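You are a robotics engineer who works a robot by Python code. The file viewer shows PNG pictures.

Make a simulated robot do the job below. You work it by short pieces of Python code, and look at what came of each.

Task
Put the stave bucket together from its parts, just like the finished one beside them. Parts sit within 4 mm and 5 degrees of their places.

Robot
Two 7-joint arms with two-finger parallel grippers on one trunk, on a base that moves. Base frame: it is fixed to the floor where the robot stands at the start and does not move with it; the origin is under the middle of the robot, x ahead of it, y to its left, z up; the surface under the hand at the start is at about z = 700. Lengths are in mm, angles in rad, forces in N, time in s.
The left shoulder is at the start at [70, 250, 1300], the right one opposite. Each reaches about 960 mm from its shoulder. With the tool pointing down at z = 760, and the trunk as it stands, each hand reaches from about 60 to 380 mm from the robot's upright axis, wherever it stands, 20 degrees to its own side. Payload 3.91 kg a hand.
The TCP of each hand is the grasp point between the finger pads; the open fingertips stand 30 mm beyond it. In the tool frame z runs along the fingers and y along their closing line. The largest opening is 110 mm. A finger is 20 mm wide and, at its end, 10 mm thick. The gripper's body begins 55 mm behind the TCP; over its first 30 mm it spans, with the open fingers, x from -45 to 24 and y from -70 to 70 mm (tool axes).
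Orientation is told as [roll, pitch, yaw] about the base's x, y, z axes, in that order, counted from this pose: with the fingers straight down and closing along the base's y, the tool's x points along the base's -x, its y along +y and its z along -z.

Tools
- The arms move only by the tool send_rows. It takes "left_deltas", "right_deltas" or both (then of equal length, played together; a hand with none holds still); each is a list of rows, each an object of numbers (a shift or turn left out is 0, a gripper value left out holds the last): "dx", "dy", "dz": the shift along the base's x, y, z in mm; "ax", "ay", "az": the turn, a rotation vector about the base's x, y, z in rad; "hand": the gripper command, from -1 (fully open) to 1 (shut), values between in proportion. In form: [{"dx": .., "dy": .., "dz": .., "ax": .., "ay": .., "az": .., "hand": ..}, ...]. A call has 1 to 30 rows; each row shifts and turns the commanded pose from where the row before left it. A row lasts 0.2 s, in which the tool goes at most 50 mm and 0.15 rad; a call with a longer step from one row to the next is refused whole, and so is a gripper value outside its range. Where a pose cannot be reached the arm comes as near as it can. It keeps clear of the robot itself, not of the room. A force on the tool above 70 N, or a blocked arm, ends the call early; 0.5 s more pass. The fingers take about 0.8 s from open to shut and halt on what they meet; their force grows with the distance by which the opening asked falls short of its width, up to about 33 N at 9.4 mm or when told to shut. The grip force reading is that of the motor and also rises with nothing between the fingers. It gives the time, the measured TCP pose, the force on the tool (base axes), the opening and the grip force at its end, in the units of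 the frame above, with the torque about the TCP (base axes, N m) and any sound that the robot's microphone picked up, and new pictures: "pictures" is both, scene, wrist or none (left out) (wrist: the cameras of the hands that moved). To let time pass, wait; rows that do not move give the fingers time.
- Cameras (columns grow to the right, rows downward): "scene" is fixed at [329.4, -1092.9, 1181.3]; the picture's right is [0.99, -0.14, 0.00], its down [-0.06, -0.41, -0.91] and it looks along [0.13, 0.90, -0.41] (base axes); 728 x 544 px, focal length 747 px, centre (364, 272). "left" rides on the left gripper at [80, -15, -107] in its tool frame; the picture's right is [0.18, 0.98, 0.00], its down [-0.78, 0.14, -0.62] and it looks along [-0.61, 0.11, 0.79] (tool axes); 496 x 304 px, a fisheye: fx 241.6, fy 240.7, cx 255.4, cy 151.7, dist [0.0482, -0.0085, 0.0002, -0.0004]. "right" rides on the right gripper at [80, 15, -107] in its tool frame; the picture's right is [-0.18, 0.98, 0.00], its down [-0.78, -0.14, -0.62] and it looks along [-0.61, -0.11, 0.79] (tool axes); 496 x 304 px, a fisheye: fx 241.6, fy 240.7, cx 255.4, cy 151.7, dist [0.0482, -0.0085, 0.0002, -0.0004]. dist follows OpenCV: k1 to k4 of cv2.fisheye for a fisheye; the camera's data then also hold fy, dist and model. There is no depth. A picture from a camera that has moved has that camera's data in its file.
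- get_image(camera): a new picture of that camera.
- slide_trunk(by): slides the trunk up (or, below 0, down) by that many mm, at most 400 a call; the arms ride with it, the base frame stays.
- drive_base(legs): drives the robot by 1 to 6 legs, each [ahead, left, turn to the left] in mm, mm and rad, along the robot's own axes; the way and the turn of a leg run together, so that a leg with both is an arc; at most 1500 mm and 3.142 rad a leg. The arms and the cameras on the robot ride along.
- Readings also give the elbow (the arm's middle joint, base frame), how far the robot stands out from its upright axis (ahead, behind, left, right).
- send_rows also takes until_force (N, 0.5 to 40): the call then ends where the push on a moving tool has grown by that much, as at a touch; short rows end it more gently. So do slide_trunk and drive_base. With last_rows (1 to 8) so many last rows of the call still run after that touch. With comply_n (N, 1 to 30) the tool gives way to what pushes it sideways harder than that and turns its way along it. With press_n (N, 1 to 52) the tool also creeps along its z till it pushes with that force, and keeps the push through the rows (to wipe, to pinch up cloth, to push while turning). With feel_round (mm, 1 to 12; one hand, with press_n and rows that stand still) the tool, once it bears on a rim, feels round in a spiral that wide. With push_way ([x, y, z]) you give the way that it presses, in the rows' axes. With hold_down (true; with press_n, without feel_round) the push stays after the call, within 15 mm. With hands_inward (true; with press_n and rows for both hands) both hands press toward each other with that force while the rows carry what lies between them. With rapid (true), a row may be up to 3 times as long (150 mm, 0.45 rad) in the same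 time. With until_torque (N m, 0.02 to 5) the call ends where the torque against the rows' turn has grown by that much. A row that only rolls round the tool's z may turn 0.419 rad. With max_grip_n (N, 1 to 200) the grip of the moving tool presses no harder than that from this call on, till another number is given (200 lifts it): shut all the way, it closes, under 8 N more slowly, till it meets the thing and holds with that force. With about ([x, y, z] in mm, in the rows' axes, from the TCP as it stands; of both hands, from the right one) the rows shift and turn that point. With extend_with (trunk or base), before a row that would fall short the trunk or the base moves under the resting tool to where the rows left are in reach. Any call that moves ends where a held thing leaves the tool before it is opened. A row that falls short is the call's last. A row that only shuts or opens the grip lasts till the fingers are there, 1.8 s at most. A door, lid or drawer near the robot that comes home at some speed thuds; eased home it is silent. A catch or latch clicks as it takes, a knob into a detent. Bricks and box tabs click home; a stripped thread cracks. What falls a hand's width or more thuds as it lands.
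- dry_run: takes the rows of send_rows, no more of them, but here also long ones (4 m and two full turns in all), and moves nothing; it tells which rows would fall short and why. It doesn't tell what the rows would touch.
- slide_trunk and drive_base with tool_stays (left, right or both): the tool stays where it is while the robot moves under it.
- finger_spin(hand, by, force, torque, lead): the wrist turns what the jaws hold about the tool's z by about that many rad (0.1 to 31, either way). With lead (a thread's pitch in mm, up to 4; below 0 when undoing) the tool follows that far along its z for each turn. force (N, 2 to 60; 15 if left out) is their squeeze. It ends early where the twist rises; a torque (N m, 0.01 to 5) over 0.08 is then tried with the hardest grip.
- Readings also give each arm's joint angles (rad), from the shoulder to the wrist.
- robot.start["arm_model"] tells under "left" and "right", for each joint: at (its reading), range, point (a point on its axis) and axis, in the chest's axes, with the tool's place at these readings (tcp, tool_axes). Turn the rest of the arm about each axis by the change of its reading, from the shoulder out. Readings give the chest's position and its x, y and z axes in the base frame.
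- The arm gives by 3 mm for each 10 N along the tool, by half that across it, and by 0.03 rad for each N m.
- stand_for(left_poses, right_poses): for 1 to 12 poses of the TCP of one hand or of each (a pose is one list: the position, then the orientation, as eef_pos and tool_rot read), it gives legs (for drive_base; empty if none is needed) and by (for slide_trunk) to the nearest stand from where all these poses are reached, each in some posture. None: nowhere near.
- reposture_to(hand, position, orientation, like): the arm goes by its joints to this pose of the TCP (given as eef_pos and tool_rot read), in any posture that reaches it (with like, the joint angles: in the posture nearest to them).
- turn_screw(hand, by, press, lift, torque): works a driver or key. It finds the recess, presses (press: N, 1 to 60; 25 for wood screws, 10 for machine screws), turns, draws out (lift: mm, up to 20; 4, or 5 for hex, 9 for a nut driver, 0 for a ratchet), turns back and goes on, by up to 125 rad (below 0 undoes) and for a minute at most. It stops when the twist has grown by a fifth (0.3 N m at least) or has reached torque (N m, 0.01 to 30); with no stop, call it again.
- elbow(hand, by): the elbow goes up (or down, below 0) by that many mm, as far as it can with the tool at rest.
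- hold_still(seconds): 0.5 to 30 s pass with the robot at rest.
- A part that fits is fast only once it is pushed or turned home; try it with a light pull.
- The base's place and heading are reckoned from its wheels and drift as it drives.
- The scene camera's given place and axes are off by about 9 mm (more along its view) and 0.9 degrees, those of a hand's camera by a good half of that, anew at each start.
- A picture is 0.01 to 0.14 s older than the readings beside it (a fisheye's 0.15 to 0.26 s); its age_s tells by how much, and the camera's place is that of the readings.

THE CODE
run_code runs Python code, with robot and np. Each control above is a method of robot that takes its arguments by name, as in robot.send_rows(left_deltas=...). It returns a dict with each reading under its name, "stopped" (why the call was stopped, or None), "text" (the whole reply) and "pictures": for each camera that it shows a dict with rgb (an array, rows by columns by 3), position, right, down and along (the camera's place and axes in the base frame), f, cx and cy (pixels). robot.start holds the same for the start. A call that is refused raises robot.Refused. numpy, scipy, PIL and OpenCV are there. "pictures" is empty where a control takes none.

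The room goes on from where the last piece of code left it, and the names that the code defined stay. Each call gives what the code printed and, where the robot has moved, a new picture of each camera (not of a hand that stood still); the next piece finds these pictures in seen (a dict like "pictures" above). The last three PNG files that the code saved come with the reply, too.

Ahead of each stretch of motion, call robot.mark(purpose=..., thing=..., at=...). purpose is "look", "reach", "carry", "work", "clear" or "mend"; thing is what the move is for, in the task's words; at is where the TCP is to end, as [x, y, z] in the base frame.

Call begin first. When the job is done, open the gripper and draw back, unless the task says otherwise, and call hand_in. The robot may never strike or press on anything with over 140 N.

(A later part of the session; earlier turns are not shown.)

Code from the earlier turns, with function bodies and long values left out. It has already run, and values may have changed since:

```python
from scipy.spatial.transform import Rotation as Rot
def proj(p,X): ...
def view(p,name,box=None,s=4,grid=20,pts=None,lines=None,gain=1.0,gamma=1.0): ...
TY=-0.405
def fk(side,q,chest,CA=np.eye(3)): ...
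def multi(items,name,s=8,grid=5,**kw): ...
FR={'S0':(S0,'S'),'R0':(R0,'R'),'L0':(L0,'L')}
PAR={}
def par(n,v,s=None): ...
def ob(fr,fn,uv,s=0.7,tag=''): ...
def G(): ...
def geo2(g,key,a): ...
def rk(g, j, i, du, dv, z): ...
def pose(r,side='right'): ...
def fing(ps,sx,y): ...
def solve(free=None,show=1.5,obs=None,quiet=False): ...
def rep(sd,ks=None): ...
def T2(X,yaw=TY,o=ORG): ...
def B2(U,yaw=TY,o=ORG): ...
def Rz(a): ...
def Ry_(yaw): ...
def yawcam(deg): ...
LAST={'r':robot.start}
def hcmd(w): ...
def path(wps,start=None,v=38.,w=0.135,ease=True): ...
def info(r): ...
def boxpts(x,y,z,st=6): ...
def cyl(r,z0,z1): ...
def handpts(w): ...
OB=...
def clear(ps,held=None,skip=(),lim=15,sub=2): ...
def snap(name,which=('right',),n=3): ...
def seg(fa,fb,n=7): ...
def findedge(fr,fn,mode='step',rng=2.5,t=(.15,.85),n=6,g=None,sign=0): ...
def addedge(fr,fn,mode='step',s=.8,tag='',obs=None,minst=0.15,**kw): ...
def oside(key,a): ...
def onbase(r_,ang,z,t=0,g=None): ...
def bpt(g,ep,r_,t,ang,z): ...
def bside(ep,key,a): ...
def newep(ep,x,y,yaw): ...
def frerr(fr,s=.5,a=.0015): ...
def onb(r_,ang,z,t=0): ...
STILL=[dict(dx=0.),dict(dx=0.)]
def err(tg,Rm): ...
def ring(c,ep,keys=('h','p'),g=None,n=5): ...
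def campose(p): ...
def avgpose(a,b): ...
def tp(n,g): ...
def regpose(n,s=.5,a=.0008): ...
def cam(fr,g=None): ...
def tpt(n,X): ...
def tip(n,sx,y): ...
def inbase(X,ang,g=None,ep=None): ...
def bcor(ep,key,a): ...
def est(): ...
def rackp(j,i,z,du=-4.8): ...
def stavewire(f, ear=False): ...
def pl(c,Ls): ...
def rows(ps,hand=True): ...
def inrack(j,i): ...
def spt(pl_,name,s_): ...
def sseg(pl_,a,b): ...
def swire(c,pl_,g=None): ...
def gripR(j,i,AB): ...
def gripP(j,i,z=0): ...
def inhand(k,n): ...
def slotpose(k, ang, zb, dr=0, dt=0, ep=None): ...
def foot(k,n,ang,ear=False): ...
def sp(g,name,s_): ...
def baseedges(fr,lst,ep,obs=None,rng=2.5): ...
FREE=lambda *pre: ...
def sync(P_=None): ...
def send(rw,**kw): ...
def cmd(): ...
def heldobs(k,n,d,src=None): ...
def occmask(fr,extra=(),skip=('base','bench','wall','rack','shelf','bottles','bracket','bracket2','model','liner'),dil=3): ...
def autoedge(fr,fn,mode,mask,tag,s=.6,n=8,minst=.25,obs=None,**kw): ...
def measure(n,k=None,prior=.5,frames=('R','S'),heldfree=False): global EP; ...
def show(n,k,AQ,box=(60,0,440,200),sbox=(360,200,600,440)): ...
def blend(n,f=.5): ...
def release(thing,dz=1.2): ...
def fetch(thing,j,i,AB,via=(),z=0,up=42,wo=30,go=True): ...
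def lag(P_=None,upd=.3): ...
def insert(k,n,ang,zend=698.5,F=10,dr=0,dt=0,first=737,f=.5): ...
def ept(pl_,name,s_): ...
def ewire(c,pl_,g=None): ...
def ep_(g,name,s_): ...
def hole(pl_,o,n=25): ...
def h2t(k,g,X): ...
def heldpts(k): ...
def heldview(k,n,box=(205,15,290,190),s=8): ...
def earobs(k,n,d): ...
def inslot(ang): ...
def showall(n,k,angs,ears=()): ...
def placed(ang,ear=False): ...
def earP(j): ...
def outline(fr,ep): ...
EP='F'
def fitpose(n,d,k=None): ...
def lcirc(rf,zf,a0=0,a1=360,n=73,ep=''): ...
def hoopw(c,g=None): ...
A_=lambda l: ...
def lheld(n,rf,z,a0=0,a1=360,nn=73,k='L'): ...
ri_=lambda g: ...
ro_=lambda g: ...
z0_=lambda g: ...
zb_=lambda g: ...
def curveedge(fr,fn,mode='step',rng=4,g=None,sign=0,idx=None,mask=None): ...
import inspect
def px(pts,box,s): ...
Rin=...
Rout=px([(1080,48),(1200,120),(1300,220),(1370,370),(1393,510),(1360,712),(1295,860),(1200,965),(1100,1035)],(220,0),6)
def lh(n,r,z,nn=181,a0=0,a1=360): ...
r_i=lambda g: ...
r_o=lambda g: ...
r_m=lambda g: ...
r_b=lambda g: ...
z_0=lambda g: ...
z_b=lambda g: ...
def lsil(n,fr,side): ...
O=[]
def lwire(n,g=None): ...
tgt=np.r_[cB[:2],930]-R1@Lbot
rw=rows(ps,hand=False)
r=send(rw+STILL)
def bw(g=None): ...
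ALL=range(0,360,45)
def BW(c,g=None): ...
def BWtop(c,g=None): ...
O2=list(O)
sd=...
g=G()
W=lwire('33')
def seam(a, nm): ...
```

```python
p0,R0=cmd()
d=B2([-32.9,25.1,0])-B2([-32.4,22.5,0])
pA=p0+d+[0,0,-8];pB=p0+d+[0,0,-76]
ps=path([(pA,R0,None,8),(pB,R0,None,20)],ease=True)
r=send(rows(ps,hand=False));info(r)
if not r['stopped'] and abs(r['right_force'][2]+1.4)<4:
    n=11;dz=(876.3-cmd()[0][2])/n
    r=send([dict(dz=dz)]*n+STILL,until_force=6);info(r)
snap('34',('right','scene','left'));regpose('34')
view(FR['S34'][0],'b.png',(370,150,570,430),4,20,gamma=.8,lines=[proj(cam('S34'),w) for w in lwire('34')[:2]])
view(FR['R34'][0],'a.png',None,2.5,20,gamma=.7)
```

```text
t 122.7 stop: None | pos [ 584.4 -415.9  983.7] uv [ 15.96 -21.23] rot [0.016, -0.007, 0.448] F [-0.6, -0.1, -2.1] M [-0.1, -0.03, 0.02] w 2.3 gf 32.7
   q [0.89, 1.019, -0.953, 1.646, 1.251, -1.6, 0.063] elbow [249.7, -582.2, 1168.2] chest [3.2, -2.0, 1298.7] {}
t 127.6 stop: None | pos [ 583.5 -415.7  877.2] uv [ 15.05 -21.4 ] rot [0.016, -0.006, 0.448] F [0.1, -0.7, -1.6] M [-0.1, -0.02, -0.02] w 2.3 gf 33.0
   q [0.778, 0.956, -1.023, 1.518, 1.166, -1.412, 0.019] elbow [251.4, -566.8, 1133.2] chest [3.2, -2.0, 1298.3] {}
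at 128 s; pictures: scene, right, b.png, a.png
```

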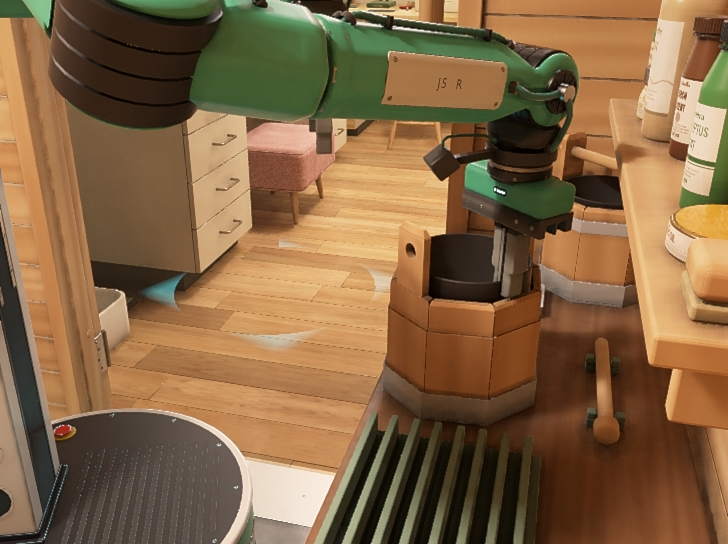

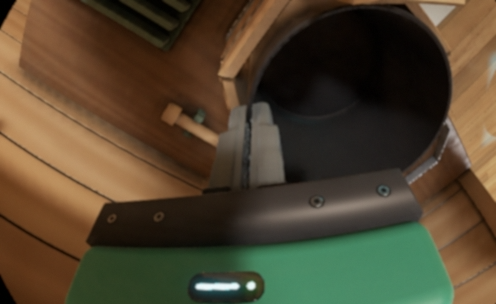

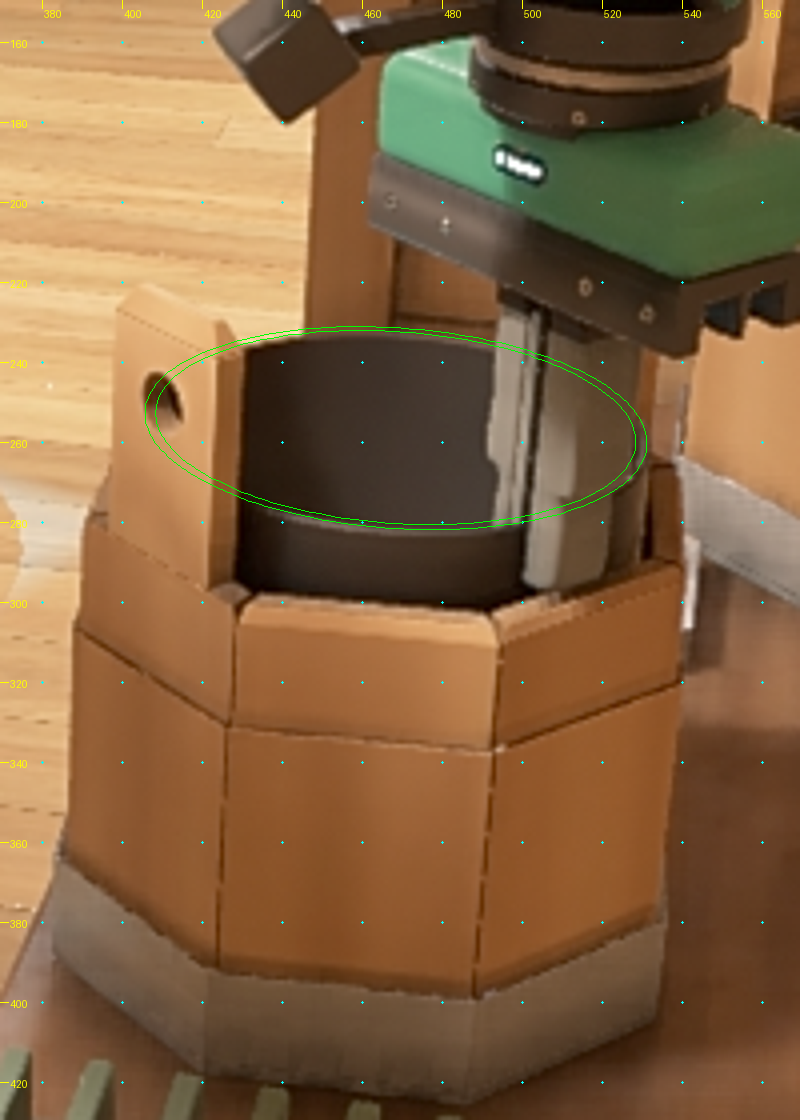

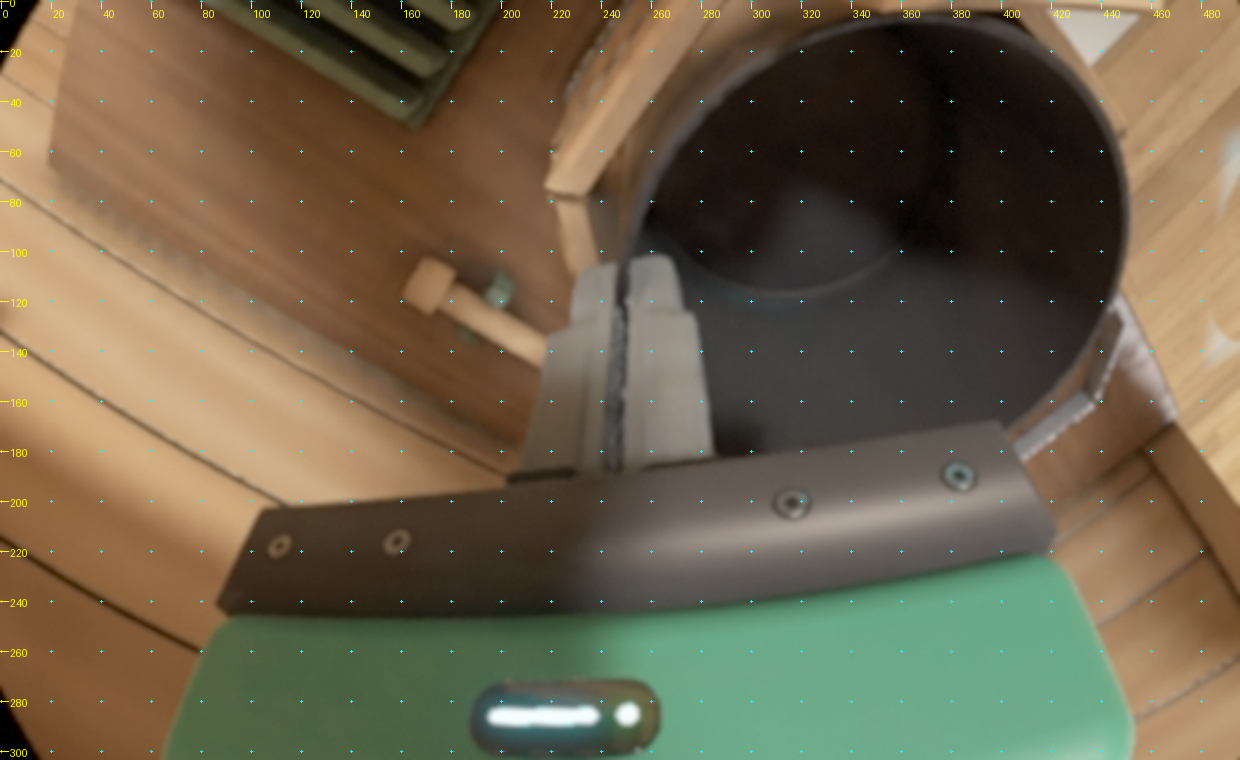

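```python
g=G()
print({k:round(g[k],3) for k in g if k.startswith('u')})
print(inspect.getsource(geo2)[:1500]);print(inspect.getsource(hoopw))
am=robot.start['arm_model']['right'];print(am)
print(OB)
```

```text
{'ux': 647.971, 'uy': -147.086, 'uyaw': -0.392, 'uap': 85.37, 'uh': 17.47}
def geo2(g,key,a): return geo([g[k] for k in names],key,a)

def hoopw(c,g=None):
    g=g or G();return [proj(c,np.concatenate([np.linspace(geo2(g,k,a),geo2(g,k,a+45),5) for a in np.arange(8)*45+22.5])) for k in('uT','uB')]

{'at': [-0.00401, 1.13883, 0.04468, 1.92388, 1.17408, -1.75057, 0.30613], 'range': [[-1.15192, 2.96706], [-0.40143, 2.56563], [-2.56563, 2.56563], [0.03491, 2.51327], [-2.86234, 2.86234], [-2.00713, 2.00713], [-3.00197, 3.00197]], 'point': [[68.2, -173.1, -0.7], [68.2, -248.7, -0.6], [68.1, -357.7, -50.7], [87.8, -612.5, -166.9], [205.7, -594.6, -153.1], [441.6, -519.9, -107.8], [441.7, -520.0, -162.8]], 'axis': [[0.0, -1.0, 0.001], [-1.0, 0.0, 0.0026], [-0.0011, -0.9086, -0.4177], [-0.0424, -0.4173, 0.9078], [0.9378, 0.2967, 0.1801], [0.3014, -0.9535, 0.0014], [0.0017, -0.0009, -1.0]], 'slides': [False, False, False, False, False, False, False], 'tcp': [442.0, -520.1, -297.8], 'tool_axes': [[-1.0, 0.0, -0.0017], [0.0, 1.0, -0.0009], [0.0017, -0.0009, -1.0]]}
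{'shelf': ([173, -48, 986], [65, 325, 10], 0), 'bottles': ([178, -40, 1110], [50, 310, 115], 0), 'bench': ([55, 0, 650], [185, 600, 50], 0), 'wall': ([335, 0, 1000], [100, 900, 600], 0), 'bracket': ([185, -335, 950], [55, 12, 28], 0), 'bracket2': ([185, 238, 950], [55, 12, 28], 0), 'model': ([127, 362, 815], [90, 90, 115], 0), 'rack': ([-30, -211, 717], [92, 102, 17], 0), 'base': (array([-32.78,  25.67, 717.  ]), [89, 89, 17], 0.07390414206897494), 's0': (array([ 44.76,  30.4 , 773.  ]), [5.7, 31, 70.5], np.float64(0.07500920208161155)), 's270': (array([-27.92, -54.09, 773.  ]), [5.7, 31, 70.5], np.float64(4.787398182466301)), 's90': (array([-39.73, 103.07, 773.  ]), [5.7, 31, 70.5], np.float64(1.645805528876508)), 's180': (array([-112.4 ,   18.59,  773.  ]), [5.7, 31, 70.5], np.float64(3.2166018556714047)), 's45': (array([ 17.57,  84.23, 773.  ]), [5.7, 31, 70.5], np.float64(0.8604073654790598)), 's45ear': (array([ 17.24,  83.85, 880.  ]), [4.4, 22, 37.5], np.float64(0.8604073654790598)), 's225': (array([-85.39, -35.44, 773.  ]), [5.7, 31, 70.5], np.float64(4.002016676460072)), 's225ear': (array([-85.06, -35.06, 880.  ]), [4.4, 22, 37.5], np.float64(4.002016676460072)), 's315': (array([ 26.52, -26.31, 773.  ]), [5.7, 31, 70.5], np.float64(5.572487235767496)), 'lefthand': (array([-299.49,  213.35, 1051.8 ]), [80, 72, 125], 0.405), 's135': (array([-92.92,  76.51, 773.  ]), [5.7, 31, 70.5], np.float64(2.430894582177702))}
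at 128 s; pictures: none, as the robot has not moved
```

```python
g=G()
cH=np.array([g['ux'],g['uy'],0]);hy=g['uyaw']
def onh(r_,ang,z,t=0): return B2([r_,t,z],hy+np.radians(ang),cH[:2])
RH=Ry_(hy)   # camera toward hoop's 180 side
print(RH,T2(onh(85.4,90,737.5)),np.degrees(np.arctan2(RH[1,0],RH[0,0])-TY))
OB['linerin']=([-33,25,795],[50,50,56],0);OB['linerin2']=([-33,25,795],[50,50,56],np.pi/4)
p0,R0=cmd()
pr=p0+[0,0,-1.0]
hov=onh(85.4,90,795)
Rmid=Rot.from_rotvec(.35*Rot.from_matrix(RH@R0.T).as_rotvec()).as_matrix()@R0
Rmid2=Rot.from_rotvec(.7*Rot.from_matrix(RH@R0.T).as_rotvec()).as_matrix()@R0
wps=[(pr+[0,0,22],R0,22,16),(B2([-30,25,912]),Rmid,26),(B2([-48,130,912]),Rmid2,30),(B2([-42,260,880]),RH,30),(hov+[0,0,22],RH,30),(hov,RH,30,16)]
ps=path(wps,start=(pr,R0,22),v=38)
clear(ps,lim=25)
rwH=rows(ps)
print(robot.dry_run(right_deltas=[dict(dz=-1.)]+rwH+[dict(dz=-30.)]*2)['text'][:800])
```

```text
[[-0.92  0.38  0.  ]
 [ 0.38  0.92  0.  ]
 [ 0.    0.   -1.  ]] [-32.67 336.28 737.5 ] 180.76274160055877
Traceback (most recent call last):
  File "code88", line 13, in <module>
    ps=path(wps,start=(pr,R0,22),v=38)
  File "code11", line 23, in path
    p0,R_0=start or pose(LAST['r'])
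    ^^^^^^
ValueError: too many values to unpack (expected 2)
at 128 s; pictures: none, as the robot has not moved
```

```python
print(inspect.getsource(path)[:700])
wsave=LAST['w'];LAST['w']=22
ps=path(wps,start=(pr,R0),v=38)
LAST['w']=wsave
clear(ps,lim=25)
rwH=rows(ps);print([round(q['hand'],2) for q in rwH if 'hand' in q])
print(robot.dry_run(right_deltas=[dict(dz=-1.)]+rwH+[dict(dz=-30.)]*2)['text'][:800])
```

```text
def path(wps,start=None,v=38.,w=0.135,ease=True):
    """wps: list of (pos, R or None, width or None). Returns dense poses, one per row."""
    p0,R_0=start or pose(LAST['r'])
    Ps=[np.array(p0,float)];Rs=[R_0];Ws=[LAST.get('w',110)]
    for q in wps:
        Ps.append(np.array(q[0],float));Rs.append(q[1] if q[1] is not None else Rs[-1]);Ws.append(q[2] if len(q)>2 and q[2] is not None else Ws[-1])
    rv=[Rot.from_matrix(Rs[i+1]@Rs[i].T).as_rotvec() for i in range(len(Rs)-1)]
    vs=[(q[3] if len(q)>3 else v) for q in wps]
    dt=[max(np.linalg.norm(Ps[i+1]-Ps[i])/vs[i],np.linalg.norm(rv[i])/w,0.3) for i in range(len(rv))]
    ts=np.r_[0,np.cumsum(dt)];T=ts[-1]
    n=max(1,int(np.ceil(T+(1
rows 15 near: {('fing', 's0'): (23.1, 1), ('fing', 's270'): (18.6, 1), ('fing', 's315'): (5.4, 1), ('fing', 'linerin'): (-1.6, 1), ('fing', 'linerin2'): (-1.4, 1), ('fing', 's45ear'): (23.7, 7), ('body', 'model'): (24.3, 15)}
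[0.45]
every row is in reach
at 128 s; pictures: scene
```

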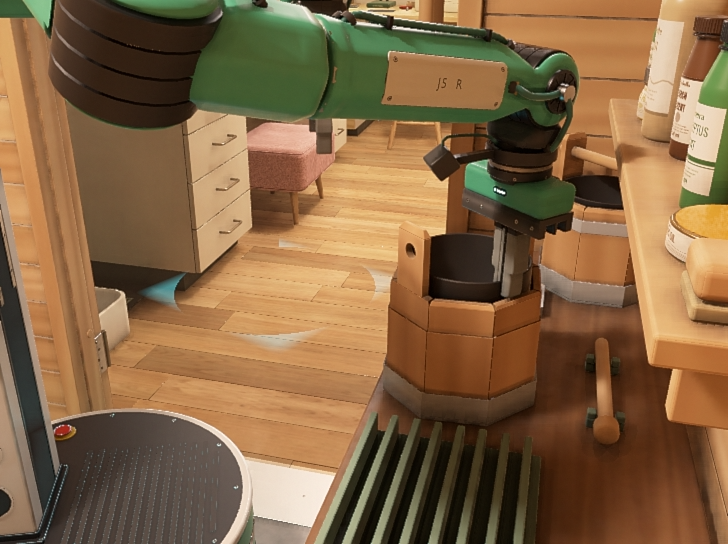

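```python
robot.mark(purpose='clear',thing='liner',at=[float(x) for x in pr+[0,0,22]])
r=send([dict(dz=-1.0,hand=hcmd(22)),dict(dx=0.),dict(dx=0.)]);info(r)
snap('35',('right','scene','left'));regpose('35')
def lring(z,r_=69.7,c=None):
    c=onb(0,0,0) if c is None else c
    a=np.radians(np.linspace(0,360,73));return np.stack([c[0]+r_*np.cos(a),c[1]+r_*np.sin(a),a*0+z],1)
view(FR['S35'][0],'b.png',(370,190,650,430),5,20,gamma=.8,lines=[proj(cam('S35'),lring(849))])
view(FR['R35'][0],'a.png',None,2.5,20,gamma=.7,lines=[proj(cam('R35'),lring(849))])
```

```text
t 128.3 stop: None | pos [ 584.3 -416.2  875.4] uv [ 15.98 -21.55] rot [0.018, -0.006, 0.448] F [-0.9, -0.2, 0.8] M [-0.02, 0.0, 0.01] w 22.3 gf 0.1
   q [0.778, 0.955, -1.023, 1.515, 1.166, -1.41, 0.017] elbow [247.6, -565.6, 1131.9] chest [3.1, -1.9, 1298.4] {}
at 128 s; pictures: scene, right, b.png, a.png
```

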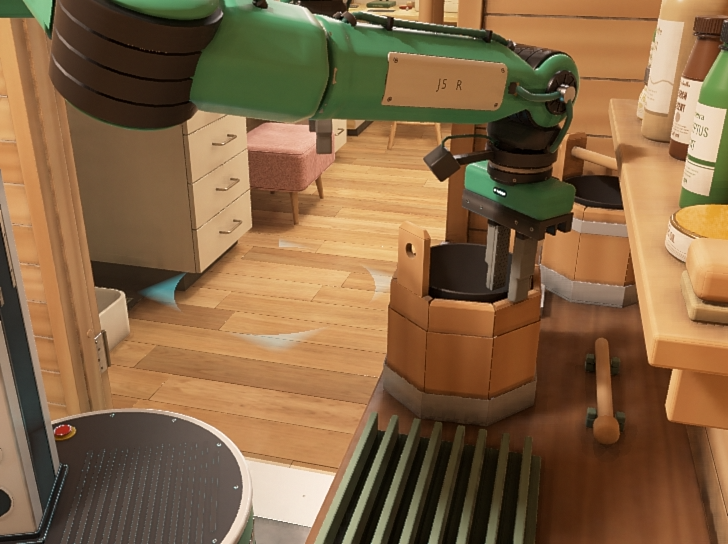

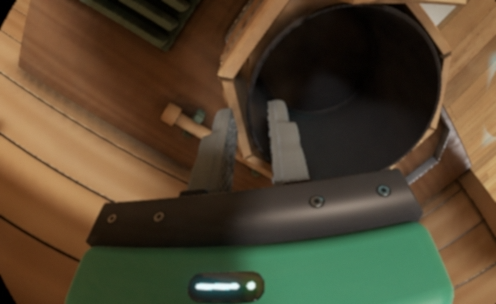

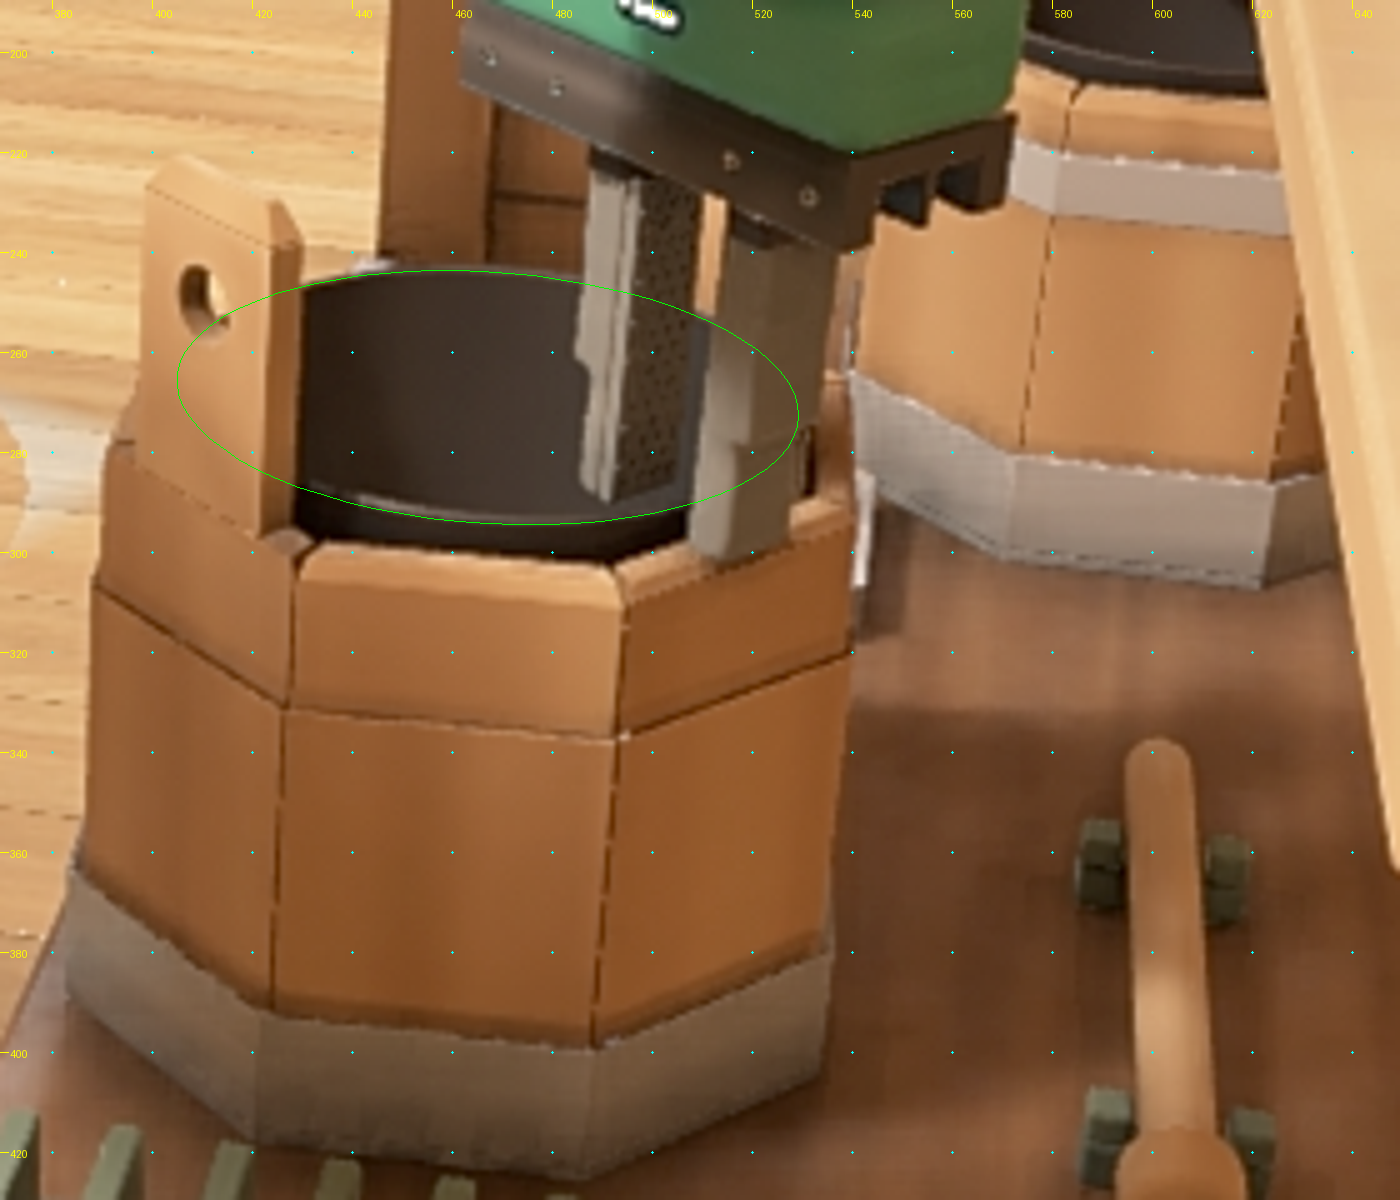

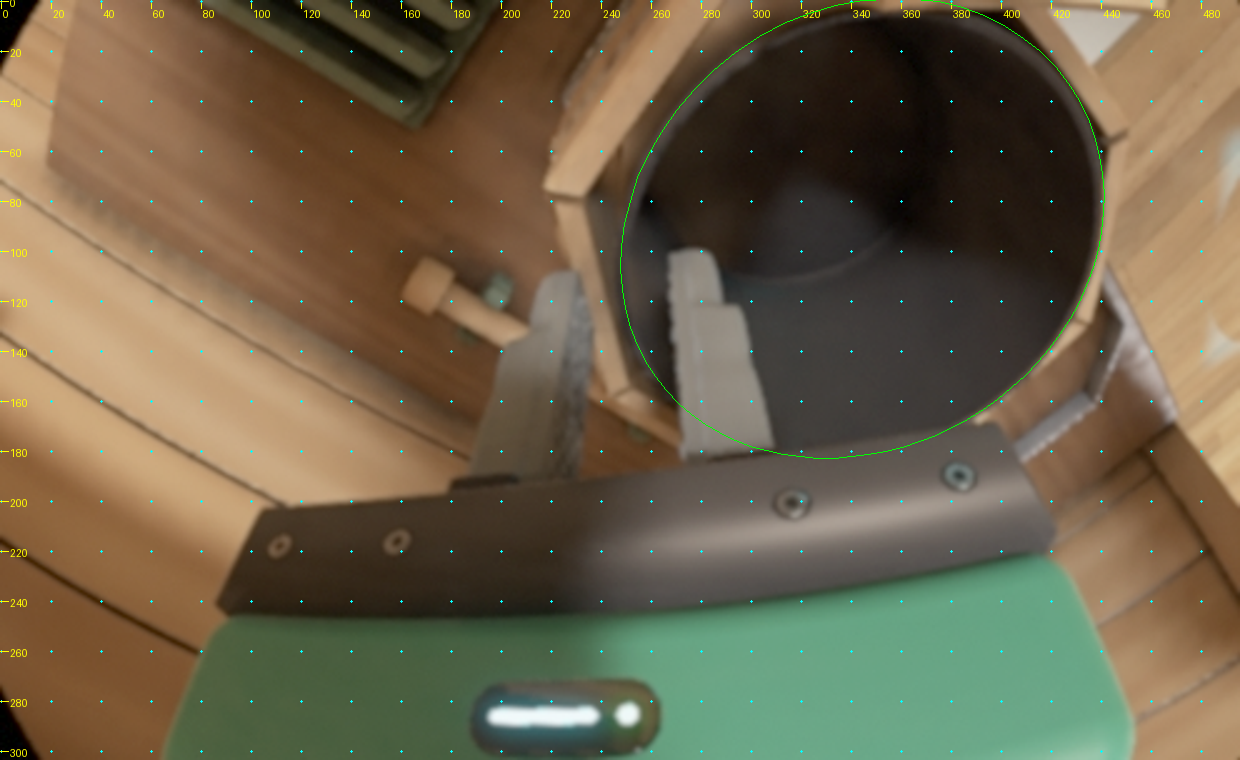

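```python
p0,R0=cmd()
ps=path(wps,start=(p0,R0),v=38);rwH=rows(ps)
r=send(rwH[:2])
robot.mark(purpose='reach',thing='upper hoop',at=[float(x) for x in onh(85.4,90,737.5)])
if not r['stopped']:
    r=send(rwH[2:]+STILL)
info(r)
snap('36',('right','scene','left'));regpose('36')
view(FR['R36'][0],'a.png',None,3,20,gamma=.7,lines=hoopw(cam('R36')))
view(FR['L36'][0],'c.png',(100,60,330,220),5,20,gamma=.7,lines=hoopw(cam('L36')))
```

```text
t 132.2 stop: None | pos [680.4 -67.  792.7] uv [-33.28 337.27] rot [0.0, -0.001, -0.391] F [0.4, 0.9, 0.5] M [-0.04, -0.01, 0.03] w 30.5 gf 0.1
   q [0.894, 0.134, -1.103, 0.923, 0.833, -1.414, 1.077] elbow [387.3, -284.6, 1054.2] chest [2.2, -0.4, 1299.4] {}
at 132 s; pictures: scene, right, a.png, c.png
```

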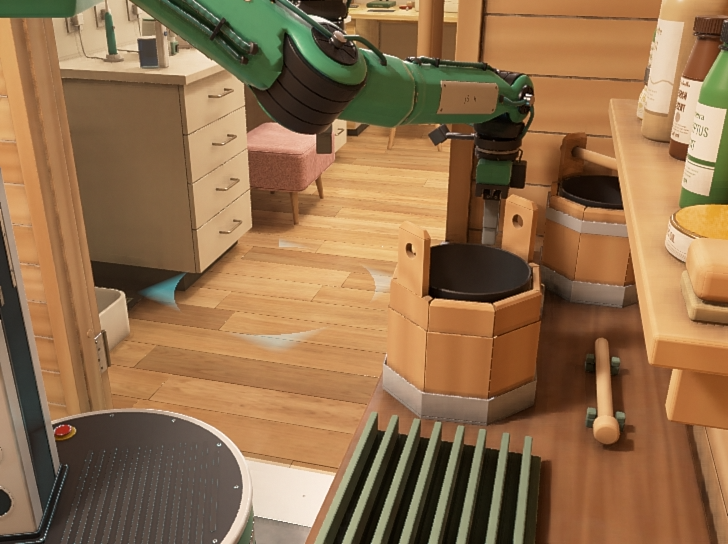

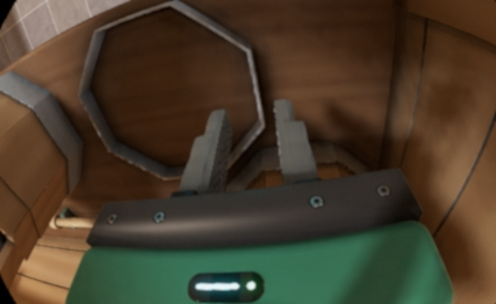

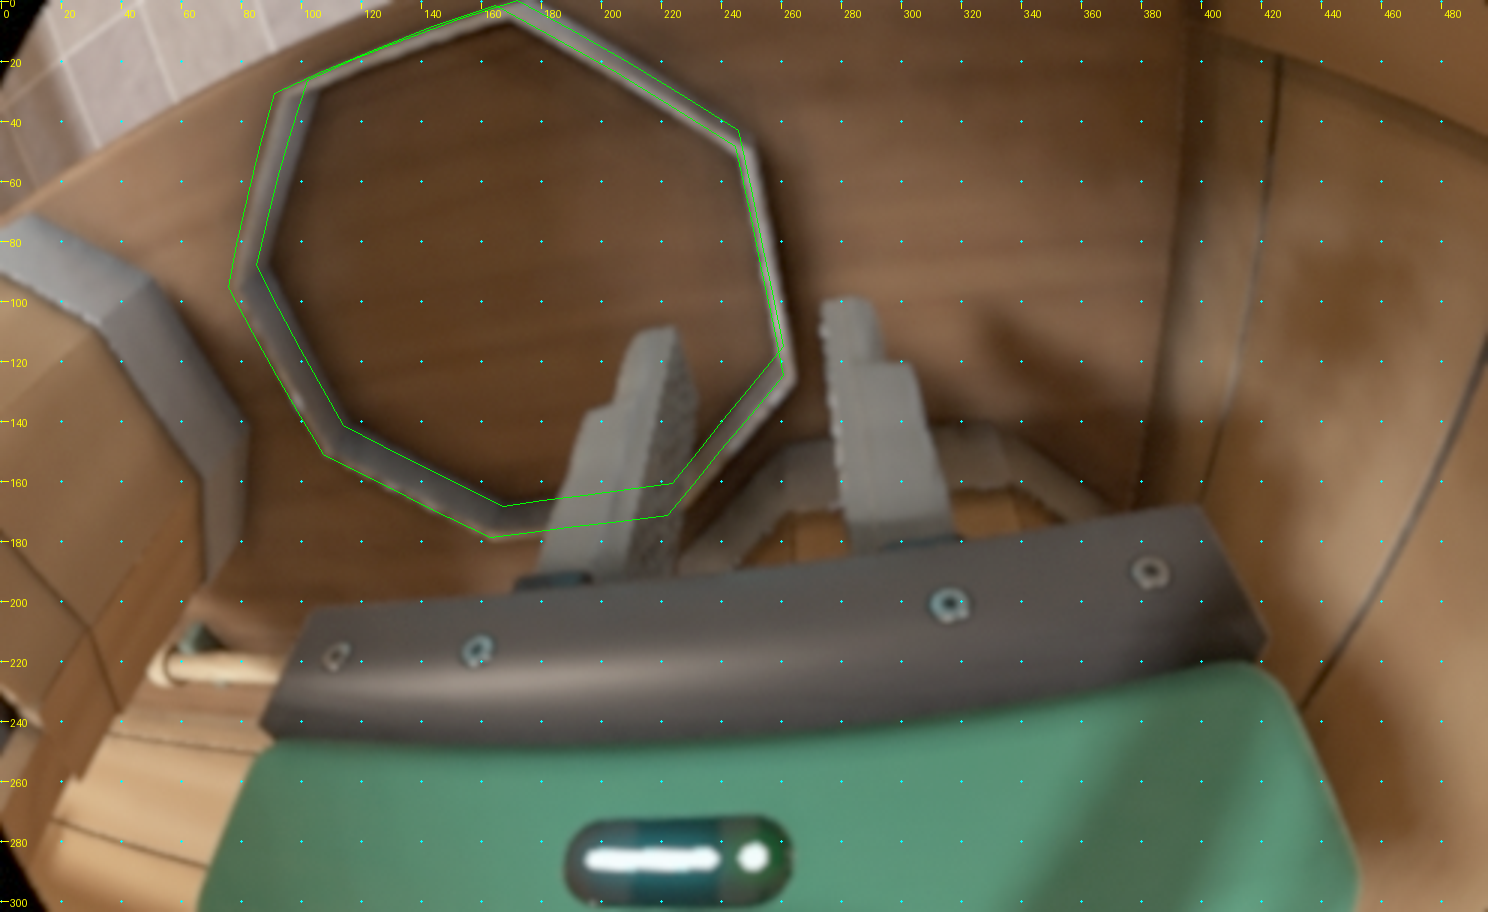

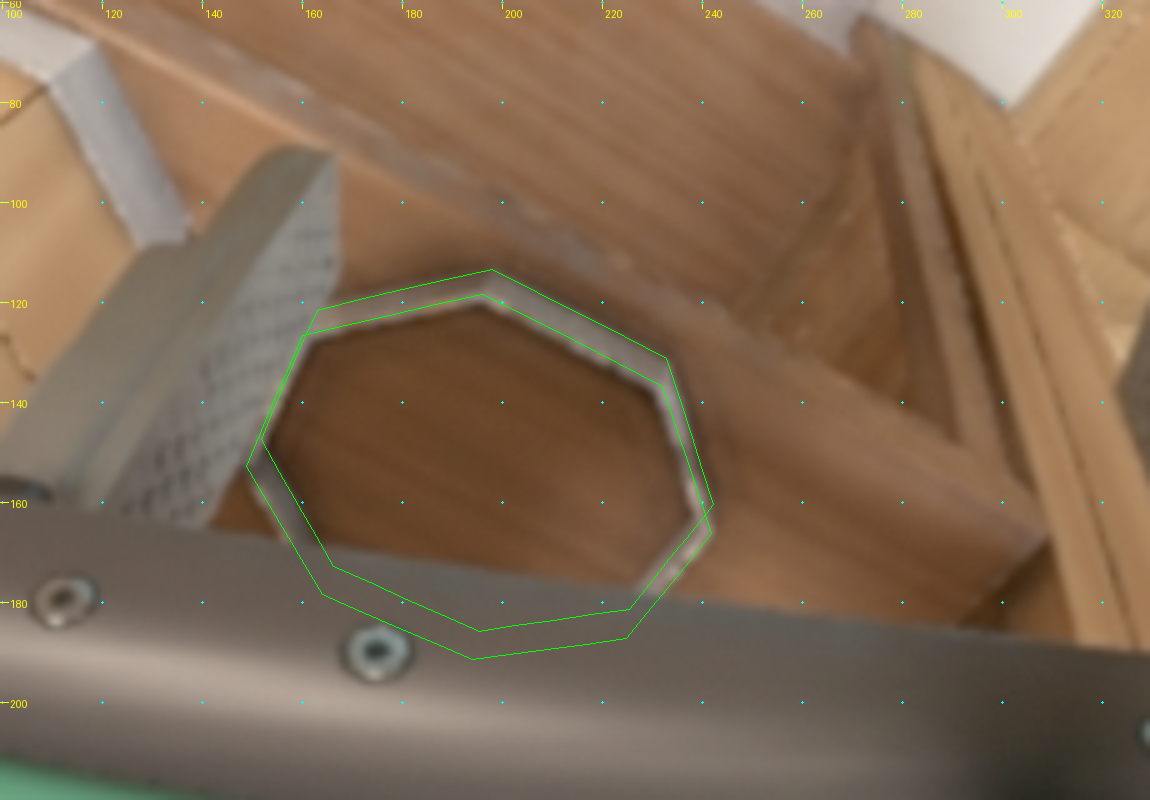

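```python
view(FR['R36'][0],'a.png',(70,0,180,110),12,10,gamma=.65)
view(FR['R36'][0],'b.png',(160,0,280,110),12,10,gamma=.65)
view(FR['R36'][0],'c.png',(70,80,280,190),7,10,gamma=.6)
```

```text
at 132 s; pictures: a.png, b.png, c.png
```

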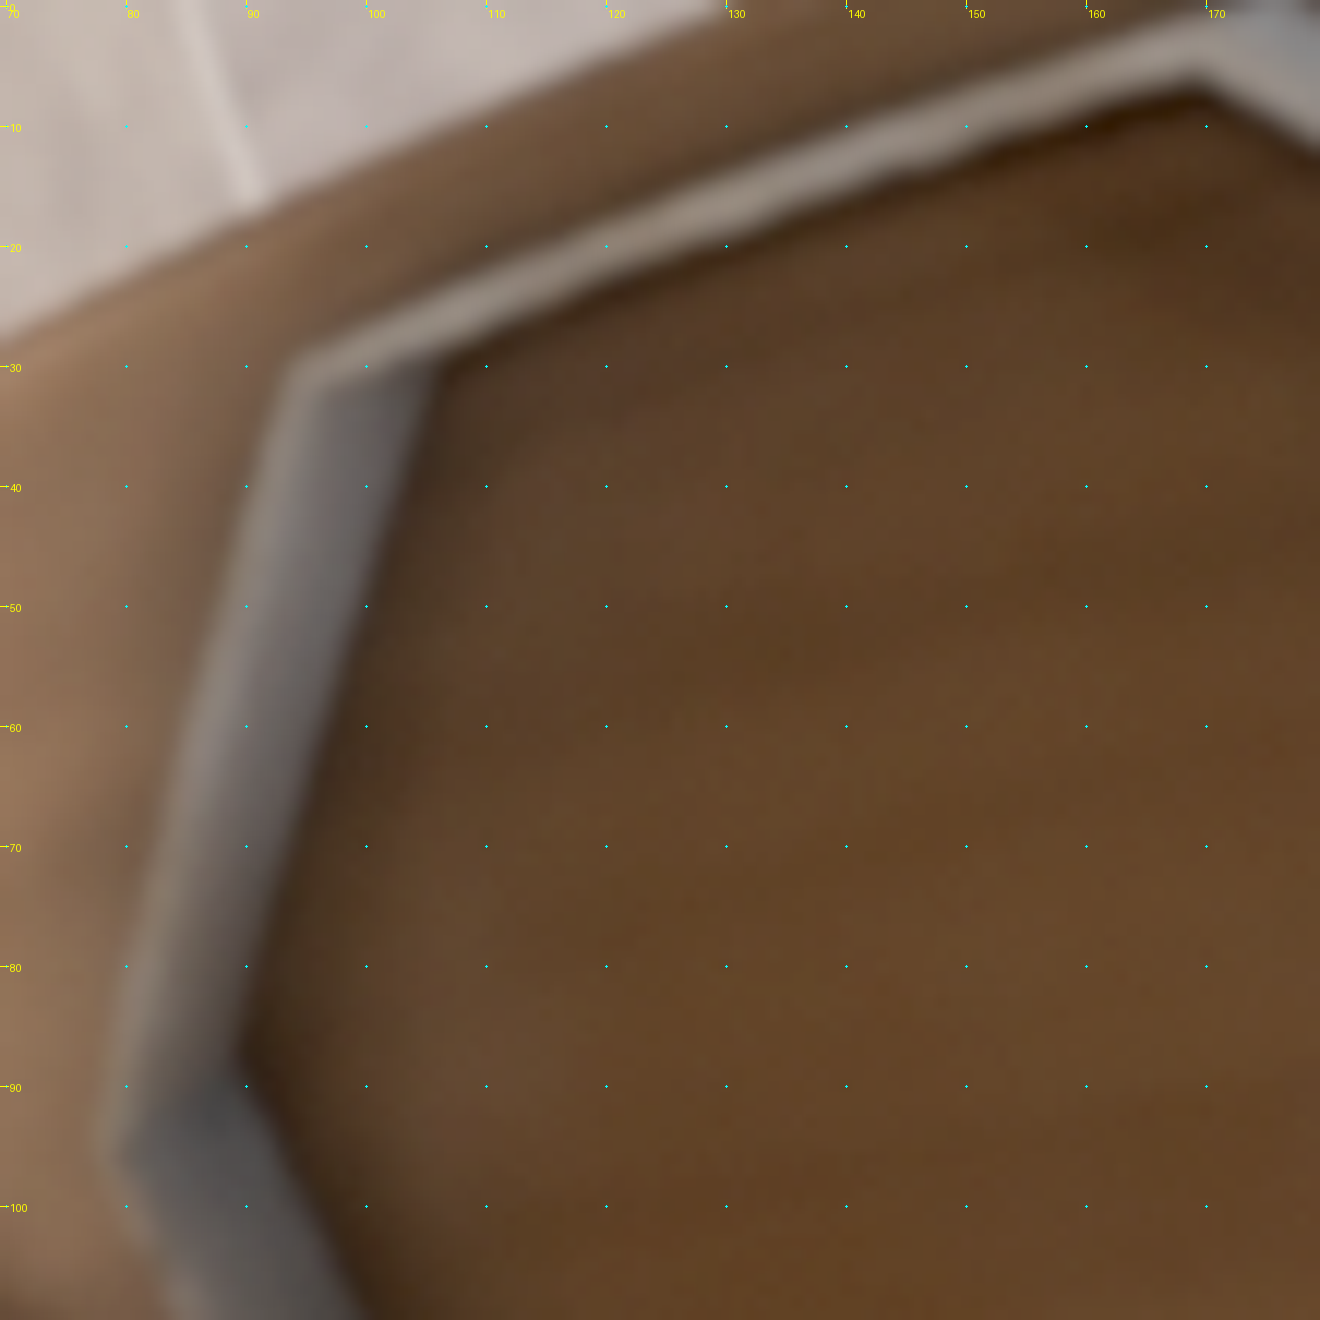

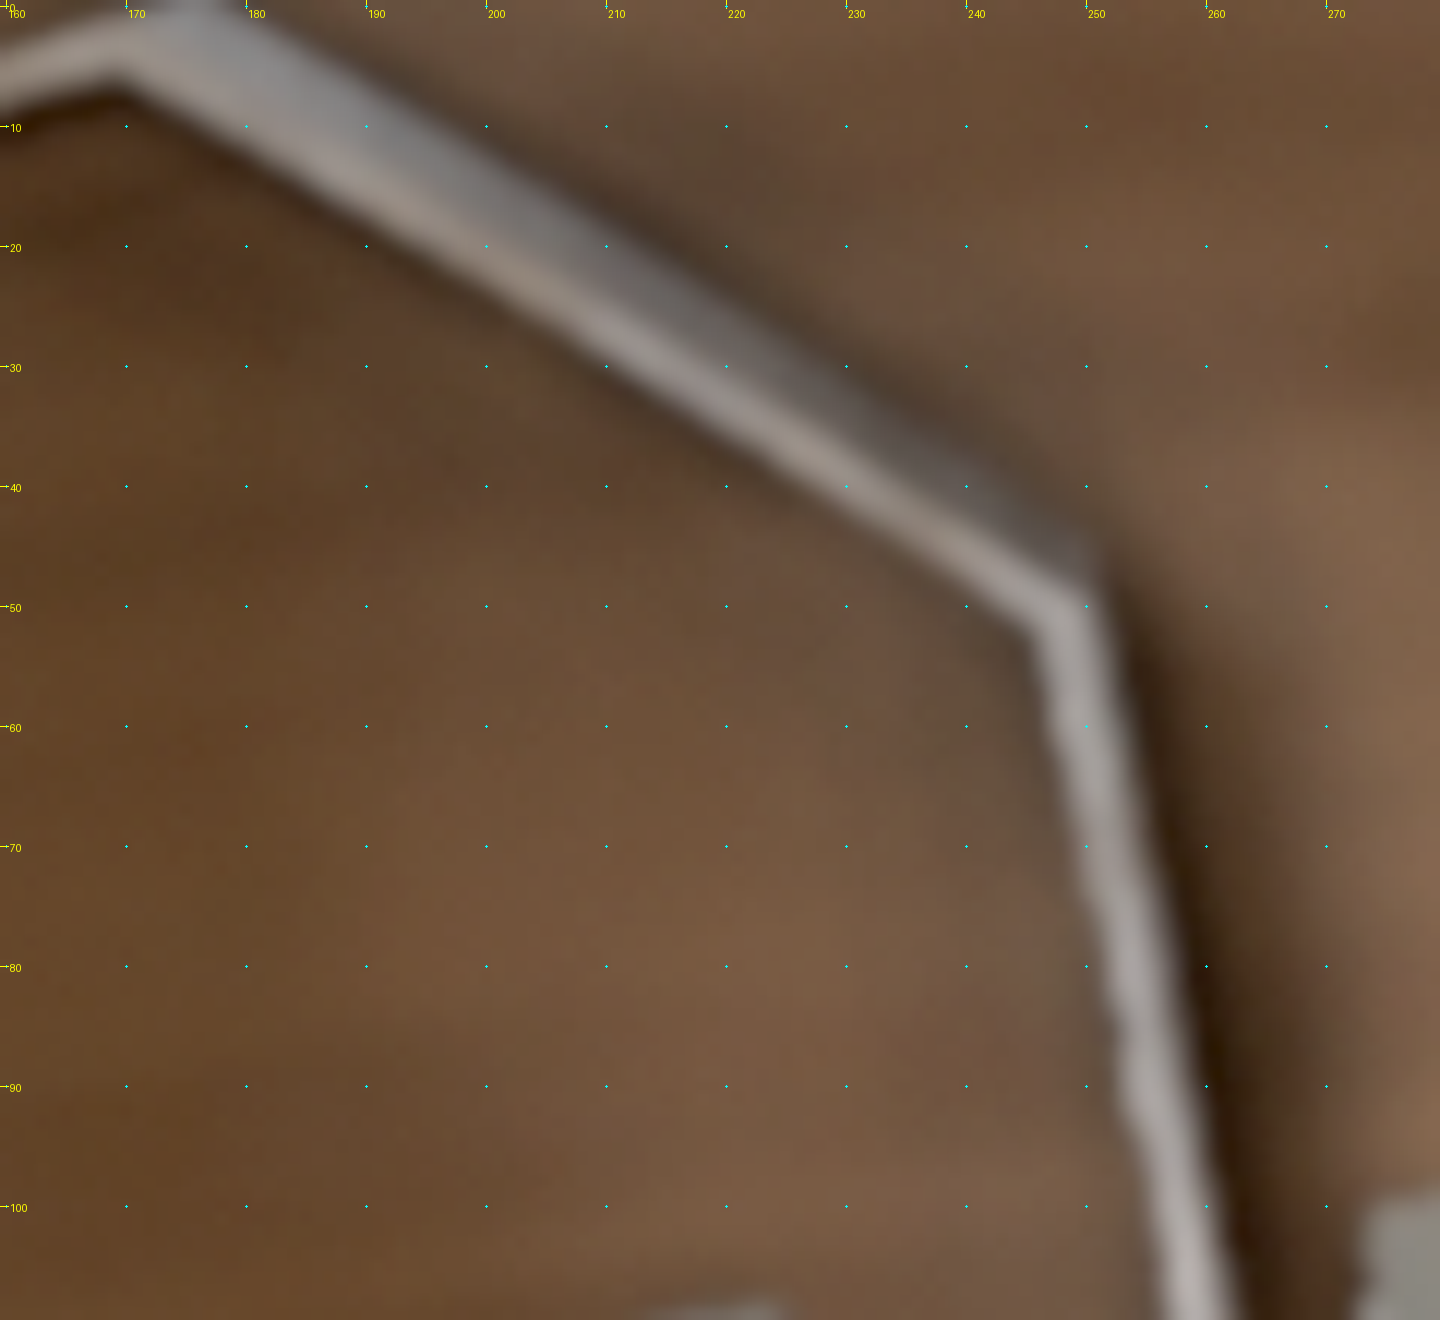

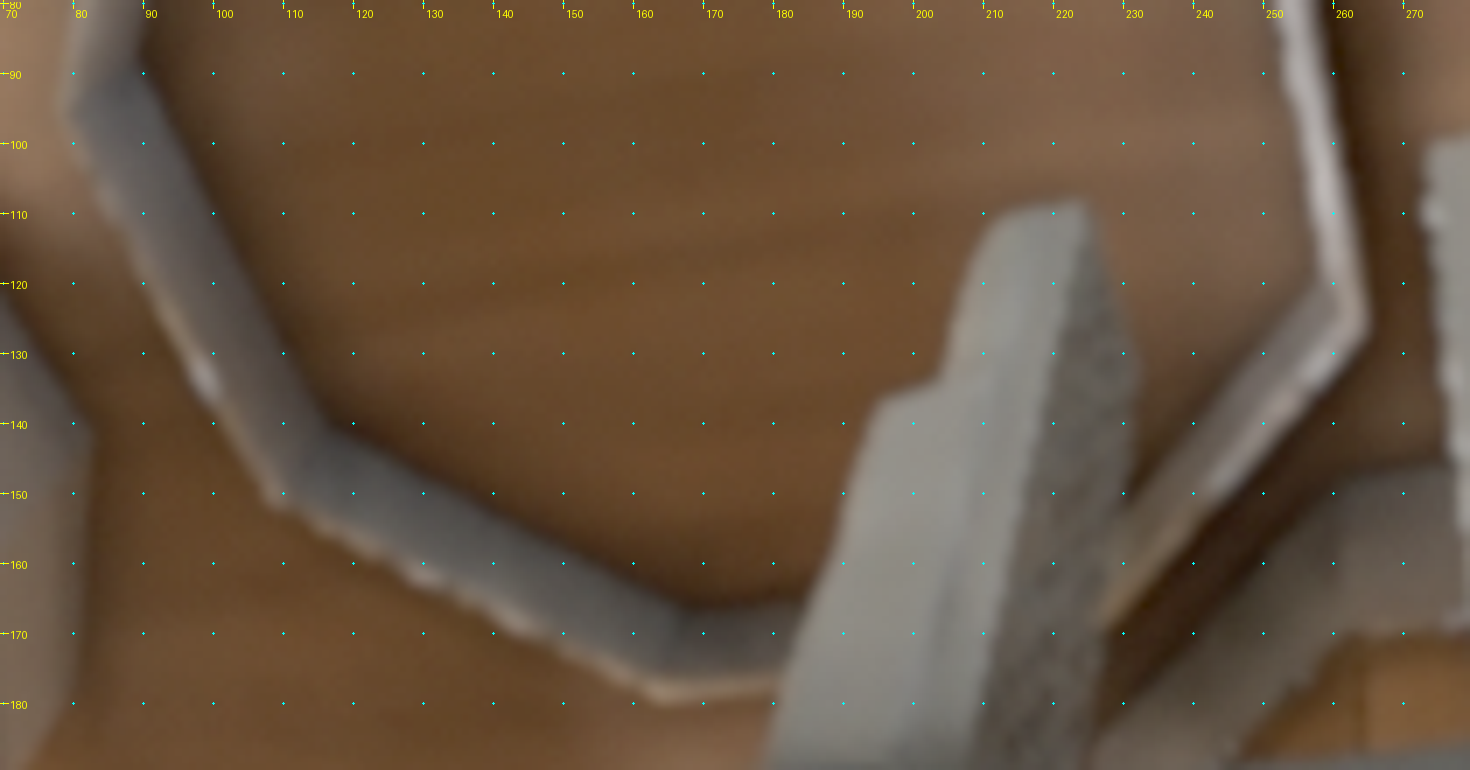

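```python
g=G()
par('hx',g['ux'],None);par('hy',g['uy'],None);par('hyaw',g['uyaw'],None);par('hrm',85.4,None);par('hw',3,1);par('hh',17.5,2);par('hz0',700,.5)
C8=np.cos(np.pi/8)
def hloc(g,a,kind):
    r_=g['hrm']+{'m':0,'i':-.5,'o':.5}[kind[0]]*g['hw'];z=g['hh'] if kind[1]=='T' else 0
    return np.array([r_/C8*np.cos(np.radians(a)),r_/C8*np.sin(np.radians(a)),z])
def hbench(a,kind): return lambda g:Rz(g['hyaw'])@hloc(g,a,kind)+[g['hx'],g['hy'],g['hz0']]
HO=[]
for a,k,uv in [(112.5,'mT',(248.8,50.5)),(157.5,'mT',(169.1,3.7)),(202.5,'mT',(94.5,30.3)),(247.5,'mT',(78.5,95.8)),(292.5,'mT',(108.8,150.5)),(337.5,'mT',(163.8,178.4)),(67.5,'mT',(262.6,125.9)),
   (247.5,'iB',(89.1,88)),(292.5,'iB',(115.9,140.2)),(337.5,'iB',(166.9,166.2)),(67.5,'iB',(257.8,119.2)),(112.5,'iT',(245.5,52.4)),(157.5,'iT',(169.1,6.2)),(112.5,'oT',(251.4,49.1)),(67.5,'oT',(265.2,126.6)),(112.5,'oB',(250.3,44.5))]:
    HO.append(('R36',hbench(a,k),np.array(uv),.6,f'{a}{k}'))
sd=solve(['hx','hy','hyaw','hrm','hw','hh','hz0']+FREE('T36_'),obs=HO,show=.9);g=G();print({k:(round(g[k],3),round(sd[k],3)) for k in sd})
def hwire(f,c,g=None,kinds=('iT','oT','iB','oB')):
    g=g or G();return [proj(c,np.concatenate([np.linspace(f(a,k)(g),f(a+45,k)(g),5) for a in np.arange(8)*45+22.5])) for k in kinds]
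view(FR['R36'][0],'a.png',(60,0,290,190),6,20,gamma=.7,lines=hwire(hbench,cam('R36')))
view(FR['L36'][0],'c.png',(140,100,260,200),9,20,gamma=.7,lines=hwire(hbench,cam('L36'),kinds=('mT','oB')))
print(tp('36',g),cmd(),pose(LAST['r']))
```

```text
off R36 247.5mT [-0.56 -1.03]
  off R36 67.5iB [ 1.46 -2.54]
  off R36 112.5oB [ 1.01 -0.12]
{'T36_0': (-0.0, np.float64(0.5)), 'T36_1': (-0.0, np.float64(0.5)), 'T36_2': (-0.001, np.float64(0.5)), 'T36_3': (0.0, np.float64(0.001)), 'T36_4': (-0.0, np.float64(0.001)), 'T36_5': (0.0, np.float64(0.001)), 'hx': (649.998, np.float64(0.56)), 'hy': (-146.01, np.float64(0.793)), 'hyaw': (-0.406, np.float64(0.002)), 'hrm': (85.016, np.float64(0.43)), 'hw': (4.777, np.float64(0.454)), 'hh': (16.367, np.float64(0.694)), 'hz0': (700.001, np.float64(0.5))}
(array([679.98, -68.09, 794.09]), array([[-0.92,  0.38,  0.  ],
       [ 0.38,  0.92, -0.  ],
       [-0.  , -0.  , -1.  ]])) (array([680.57, -68.15, 795.  ]), array([[-0.92,  0.38,  0.  ],
       [ 0.38,  0.92,  0.  ],
       [-0.  , -0.  , -1.  ]])) (array([680.4, -67. , 792.7]), array([[-0.92,  0.38,  0.  ],
       [ 0.38,  0.92, -0.  ],
       [-0.  , -0.  , -1.  ]]))
at 132 s; pictures: a.png, c.png
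```

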